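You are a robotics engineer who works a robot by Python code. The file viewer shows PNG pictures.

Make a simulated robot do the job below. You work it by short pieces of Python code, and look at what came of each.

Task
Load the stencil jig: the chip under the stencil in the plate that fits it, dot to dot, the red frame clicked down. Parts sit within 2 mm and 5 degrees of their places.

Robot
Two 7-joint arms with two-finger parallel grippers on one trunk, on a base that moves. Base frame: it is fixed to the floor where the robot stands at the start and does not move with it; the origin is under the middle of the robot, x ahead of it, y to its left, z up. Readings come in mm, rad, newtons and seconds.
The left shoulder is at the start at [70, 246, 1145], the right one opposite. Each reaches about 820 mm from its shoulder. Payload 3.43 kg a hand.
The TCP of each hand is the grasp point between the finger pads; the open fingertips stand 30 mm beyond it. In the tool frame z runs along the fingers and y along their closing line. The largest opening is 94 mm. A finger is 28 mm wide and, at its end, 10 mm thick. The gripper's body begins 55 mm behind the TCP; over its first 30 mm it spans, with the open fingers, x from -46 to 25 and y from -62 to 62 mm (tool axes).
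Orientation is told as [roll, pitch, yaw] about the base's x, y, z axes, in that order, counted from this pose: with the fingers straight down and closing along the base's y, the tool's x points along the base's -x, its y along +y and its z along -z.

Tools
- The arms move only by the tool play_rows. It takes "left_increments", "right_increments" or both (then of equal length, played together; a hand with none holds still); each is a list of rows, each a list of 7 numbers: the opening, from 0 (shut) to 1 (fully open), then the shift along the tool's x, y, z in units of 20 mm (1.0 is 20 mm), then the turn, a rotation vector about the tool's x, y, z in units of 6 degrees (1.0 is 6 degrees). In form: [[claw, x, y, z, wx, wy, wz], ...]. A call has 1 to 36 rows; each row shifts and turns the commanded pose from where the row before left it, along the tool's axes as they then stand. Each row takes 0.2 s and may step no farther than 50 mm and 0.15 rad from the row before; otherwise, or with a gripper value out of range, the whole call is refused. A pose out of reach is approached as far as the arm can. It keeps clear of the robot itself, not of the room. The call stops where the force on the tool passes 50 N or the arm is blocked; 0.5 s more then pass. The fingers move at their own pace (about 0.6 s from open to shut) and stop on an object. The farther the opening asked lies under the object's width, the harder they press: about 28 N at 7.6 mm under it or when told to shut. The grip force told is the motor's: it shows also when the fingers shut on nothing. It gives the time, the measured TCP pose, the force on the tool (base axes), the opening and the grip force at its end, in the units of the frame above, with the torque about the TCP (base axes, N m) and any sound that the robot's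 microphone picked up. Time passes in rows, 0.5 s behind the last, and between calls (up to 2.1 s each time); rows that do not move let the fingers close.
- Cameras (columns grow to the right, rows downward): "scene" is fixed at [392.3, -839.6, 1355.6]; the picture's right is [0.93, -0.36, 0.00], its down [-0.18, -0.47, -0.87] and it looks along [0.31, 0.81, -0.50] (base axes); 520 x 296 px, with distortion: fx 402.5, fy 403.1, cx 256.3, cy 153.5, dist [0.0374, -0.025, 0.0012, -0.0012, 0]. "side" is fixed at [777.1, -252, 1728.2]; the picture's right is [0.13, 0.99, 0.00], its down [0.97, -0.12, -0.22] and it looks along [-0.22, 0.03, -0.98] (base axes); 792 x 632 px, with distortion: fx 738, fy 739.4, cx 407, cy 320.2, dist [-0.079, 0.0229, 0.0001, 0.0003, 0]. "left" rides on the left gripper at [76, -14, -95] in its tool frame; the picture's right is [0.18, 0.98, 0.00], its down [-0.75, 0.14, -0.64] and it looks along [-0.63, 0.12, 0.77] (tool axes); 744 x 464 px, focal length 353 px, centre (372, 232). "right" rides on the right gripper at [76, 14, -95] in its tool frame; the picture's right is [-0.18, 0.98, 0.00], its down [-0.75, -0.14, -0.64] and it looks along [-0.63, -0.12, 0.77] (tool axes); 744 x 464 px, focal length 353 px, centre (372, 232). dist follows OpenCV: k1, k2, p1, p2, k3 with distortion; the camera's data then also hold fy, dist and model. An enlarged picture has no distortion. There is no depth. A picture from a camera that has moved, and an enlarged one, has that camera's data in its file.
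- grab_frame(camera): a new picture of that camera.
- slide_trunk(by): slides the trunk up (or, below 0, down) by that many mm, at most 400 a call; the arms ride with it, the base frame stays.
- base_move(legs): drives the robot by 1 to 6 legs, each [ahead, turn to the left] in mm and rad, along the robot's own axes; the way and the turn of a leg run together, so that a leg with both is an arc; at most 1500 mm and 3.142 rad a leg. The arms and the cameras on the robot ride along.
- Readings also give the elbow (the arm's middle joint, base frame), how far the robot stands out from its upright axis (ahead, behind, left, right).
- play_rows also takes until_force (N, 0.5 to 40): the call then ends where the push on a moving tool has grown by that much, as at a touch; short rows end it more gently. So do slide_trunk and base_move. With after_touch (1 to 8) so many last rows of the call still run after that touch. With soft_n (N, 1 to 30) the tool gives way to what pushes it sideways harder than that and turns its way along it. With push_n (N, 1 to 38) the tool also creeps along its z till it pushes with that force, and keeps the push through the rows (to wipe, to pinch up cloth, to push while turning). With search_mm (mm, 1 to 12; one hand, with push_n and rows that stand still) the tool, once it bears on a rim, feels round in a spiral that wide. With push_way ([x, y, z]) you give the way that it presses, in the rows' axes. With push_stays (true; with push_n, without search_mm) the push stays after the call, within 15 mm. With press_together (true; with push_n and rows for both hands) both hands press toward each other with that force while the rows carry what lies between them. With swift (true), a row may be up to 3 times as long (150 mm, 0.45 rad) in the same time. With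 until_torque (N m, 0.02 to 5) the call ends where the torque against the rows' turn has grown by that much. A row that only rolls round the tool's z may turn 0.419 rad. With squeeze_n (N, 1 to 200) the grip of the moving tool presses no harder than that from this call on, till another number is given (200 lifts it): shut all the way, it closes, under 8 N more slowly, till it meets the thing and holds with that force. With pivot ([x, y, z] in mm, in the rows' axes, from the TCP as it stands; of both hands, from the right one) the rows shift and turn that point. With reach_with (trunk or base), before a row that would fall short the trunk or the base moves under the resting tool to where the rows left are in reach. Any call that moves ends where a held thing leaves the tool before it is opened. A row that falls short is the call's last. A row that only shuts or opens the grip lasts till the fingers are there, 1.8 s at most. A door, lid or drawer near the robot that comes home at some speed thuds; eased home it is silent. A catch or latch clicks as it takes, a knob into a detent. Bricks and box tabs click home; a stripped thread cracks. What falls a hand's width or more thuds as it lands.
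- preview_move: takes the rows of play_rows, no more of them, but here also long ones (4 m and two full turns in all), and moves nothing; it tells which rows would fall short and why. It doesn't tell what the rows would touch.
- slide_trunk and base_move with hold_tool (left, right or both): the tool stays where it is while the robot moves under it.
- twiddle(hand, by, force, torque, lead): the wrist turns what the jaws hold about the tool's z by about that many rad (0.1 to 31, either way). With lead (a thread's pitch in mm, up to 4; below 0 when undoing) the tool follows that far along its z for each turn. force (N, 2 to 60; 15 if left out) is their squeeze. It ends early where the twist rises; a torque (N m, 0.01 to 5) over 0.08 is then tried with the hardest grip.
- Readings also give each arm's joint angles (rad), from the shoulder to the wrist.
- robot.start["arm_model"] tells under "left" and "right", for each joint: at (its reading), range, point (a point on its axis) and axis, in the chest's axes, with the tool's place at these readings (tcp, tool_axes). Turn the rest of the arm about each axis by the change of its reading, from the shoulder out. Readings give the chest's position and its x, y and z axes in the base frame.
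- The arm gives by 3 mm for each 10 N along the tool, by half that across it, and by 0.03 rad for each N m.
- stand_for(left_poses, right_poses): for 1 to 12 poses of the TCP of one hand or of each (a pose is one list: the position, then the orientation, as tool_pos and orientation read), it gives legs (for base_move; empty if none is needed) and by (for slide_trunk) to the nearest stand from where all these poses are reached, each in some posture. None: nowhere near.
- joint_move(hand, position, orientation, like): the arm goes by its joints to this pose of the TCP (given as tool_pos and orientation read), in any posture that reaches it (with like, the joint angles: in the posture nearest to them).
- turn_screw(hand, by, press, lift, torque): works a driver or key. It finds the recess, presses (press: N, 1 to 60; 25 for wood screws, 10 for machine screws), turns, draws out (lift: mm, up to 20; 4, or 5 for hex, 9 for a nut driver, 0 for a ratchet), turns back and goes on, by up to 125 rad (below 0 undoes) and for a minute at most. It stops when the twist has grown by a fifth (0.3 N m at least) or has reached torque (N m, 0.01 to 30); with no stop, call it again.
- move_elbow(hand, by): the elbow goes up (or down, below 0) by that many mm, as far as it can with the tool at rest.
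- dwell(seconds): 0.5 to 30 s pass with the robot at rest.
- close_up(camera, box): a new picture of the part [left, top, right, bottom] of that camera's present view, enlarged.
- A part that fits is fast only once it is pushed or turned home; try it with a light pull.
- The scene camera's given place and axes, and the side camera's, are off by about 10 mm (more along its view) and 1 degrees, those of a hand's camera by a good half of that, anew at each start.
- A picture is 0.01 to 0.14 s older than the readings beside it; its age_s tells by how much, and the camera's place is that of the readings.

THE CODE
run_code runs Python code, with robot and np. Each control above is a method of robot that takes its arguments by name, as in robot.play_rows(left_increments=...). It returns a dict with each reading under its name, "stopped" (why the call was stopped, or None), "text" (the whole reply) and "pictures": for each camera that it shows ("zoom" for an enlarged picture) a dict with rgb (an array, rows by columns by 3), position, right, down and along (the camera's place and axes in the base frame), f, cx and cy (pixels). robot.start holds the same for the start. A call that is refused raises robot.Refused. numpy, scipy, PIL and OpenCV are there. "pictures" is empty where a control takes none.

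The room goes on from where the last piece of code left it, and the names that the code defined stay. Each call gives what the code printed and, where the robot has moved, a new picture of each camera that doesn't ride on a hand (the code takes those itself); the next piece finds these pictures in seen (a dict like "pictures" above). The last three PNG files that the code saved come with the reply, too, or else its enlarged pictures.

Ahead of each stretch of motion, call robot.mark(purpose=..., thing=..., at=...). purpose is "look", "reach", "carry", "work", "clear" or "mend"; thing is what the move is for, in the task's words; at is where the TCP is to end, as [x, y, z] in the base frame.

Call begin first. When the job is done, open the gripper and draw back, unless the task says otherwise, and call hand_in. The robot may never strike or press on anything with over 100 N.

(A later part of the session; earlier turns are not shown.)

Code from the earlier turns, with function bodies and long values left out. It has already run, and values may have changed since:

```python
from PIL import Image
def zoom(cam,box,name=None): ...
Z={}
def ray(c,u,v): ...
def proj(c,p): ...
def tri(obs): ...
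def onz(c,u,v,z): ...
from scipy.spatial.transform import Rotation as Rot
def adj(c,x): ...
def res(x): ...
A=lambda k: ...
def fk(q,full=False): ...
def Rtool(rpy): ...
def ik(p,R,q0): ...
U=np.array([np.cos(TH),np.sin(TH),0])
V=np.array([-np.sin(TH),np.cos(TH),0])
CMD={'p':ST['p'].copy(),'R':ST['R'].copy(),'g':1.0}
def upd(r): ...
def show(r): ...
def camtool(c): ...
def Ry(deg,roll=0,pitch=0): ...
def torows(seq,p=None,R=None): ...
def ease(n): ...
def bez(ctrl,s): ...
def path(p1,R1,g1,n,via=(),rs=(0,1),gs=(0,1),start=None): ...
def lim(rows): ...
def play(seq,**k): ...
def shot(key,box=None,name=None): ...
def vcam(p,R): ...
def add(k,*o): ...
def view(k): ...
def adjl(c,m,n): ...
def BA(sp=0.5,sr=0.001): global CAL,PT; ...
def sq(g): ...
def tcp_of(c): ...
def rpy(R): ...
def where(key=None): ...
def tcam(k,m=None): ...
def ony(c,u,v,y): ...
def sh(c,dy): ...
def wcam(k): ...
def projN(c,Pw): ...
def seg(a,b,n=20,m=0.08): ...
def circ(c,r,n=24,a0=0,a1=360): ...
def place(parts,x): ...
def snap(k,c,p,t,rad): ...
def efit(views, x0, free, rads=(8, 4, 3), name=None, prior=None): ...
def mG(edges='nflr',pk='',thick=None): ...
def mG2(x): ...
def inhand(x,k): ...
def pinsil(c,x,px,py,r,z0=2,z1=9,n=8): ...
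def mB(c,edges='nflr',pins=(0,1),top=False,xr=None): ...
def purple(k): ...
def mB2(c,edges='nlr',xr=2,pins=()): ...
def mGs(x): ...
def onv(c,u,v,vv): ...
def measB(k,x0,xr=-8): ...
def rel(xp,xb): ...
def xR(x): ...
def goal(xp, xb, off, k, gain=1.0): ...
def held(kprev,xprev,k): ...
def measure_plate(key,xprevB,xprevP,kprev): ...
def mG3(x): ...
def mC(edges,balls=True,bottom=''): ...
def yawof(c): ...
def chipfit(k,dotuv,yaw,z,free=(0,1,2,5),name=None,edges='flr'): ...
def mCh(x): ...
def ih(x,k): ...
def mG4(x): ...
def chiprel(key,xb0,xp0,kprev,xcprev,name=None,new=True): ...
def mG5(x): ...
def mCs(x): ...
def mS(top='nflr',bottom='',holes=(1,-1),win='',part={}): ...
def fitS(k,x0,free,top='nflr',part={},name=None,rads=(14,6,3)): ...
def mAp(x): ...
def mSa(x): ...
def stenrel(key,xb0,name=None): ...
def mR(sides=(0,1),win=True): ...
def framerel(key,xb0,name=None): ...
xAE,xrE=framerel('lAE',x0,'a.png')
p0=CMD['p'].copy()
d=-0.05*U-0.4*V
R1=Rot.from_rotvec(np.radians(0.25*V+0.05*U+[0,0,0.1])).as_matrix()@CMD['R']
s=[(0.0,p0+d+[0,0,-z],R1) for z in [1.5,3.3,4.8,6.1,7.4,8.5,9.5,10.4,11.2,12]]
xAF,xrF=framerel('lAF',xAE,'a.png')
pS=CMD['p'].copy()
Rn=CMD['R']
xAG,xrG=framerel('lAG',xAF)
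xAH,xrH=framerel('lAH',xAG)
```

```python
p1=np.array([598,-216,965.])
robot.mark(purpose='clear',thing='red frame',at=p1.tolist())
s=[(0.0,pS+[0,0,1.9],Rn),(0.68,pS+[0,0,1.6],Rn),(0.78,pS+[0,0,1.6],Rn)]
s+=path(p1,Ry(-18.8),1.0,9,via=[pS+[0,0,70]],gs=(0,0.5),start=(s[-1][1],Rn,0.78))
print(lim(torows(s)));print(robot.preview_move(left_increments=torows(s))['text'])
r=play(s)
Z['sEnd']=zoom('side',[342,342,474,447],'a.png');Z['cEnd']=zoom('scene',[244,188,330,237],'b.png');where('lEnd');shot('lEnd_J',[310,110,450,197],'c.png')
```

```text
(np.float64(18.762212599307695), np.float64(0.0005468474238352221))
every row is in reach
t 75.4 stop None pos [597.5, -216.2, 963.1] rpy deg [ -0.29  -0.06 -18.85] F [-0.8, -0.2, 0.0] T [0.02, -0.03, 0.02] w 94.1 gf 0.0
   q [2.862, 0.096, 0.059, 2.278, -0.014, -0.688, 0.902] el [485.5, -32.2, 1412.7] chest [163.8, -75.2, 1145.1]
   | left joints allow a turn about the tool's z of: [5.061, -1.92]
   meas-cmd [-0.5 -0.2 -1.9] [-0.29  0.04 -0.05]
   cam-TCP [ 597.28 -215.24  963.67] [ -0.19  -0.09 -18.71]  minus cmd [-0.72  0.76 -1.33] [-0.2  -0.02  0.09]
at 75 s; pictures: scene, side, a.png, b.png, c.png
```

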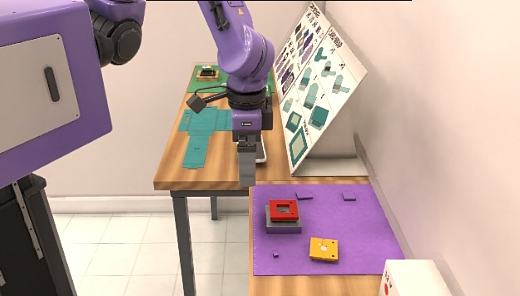

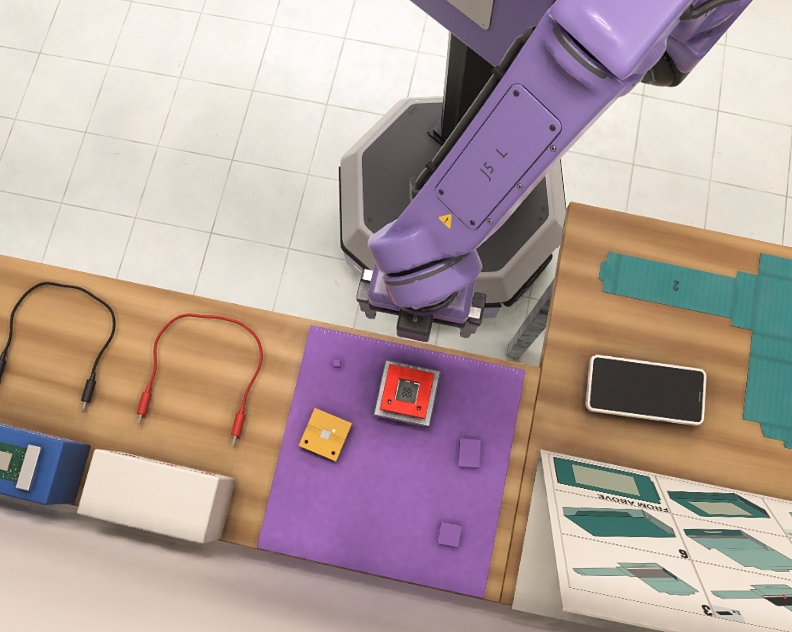

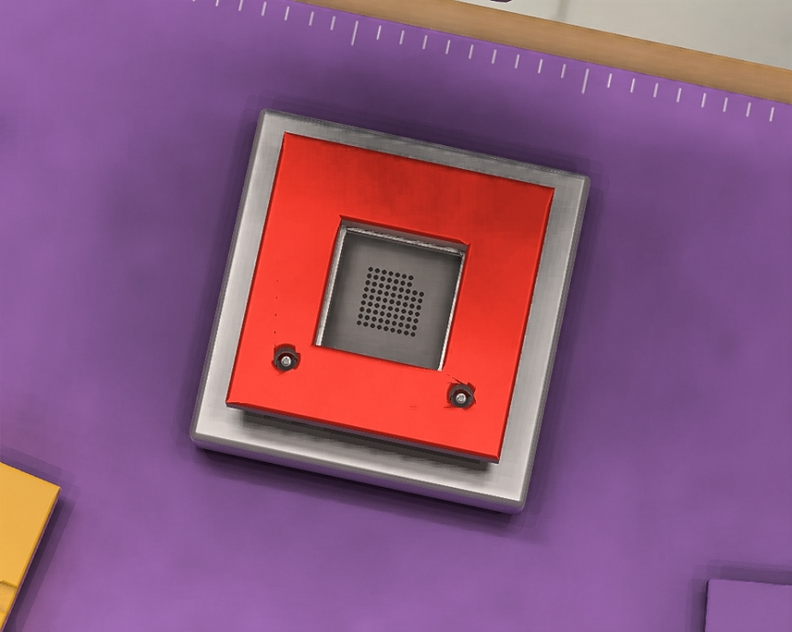

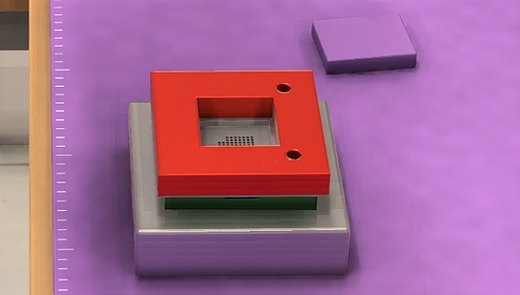

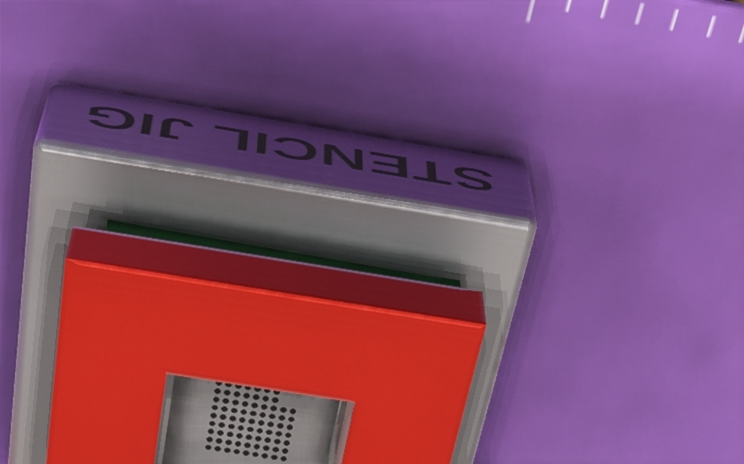

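Request:
hand_in()

```text
Handed in.
```

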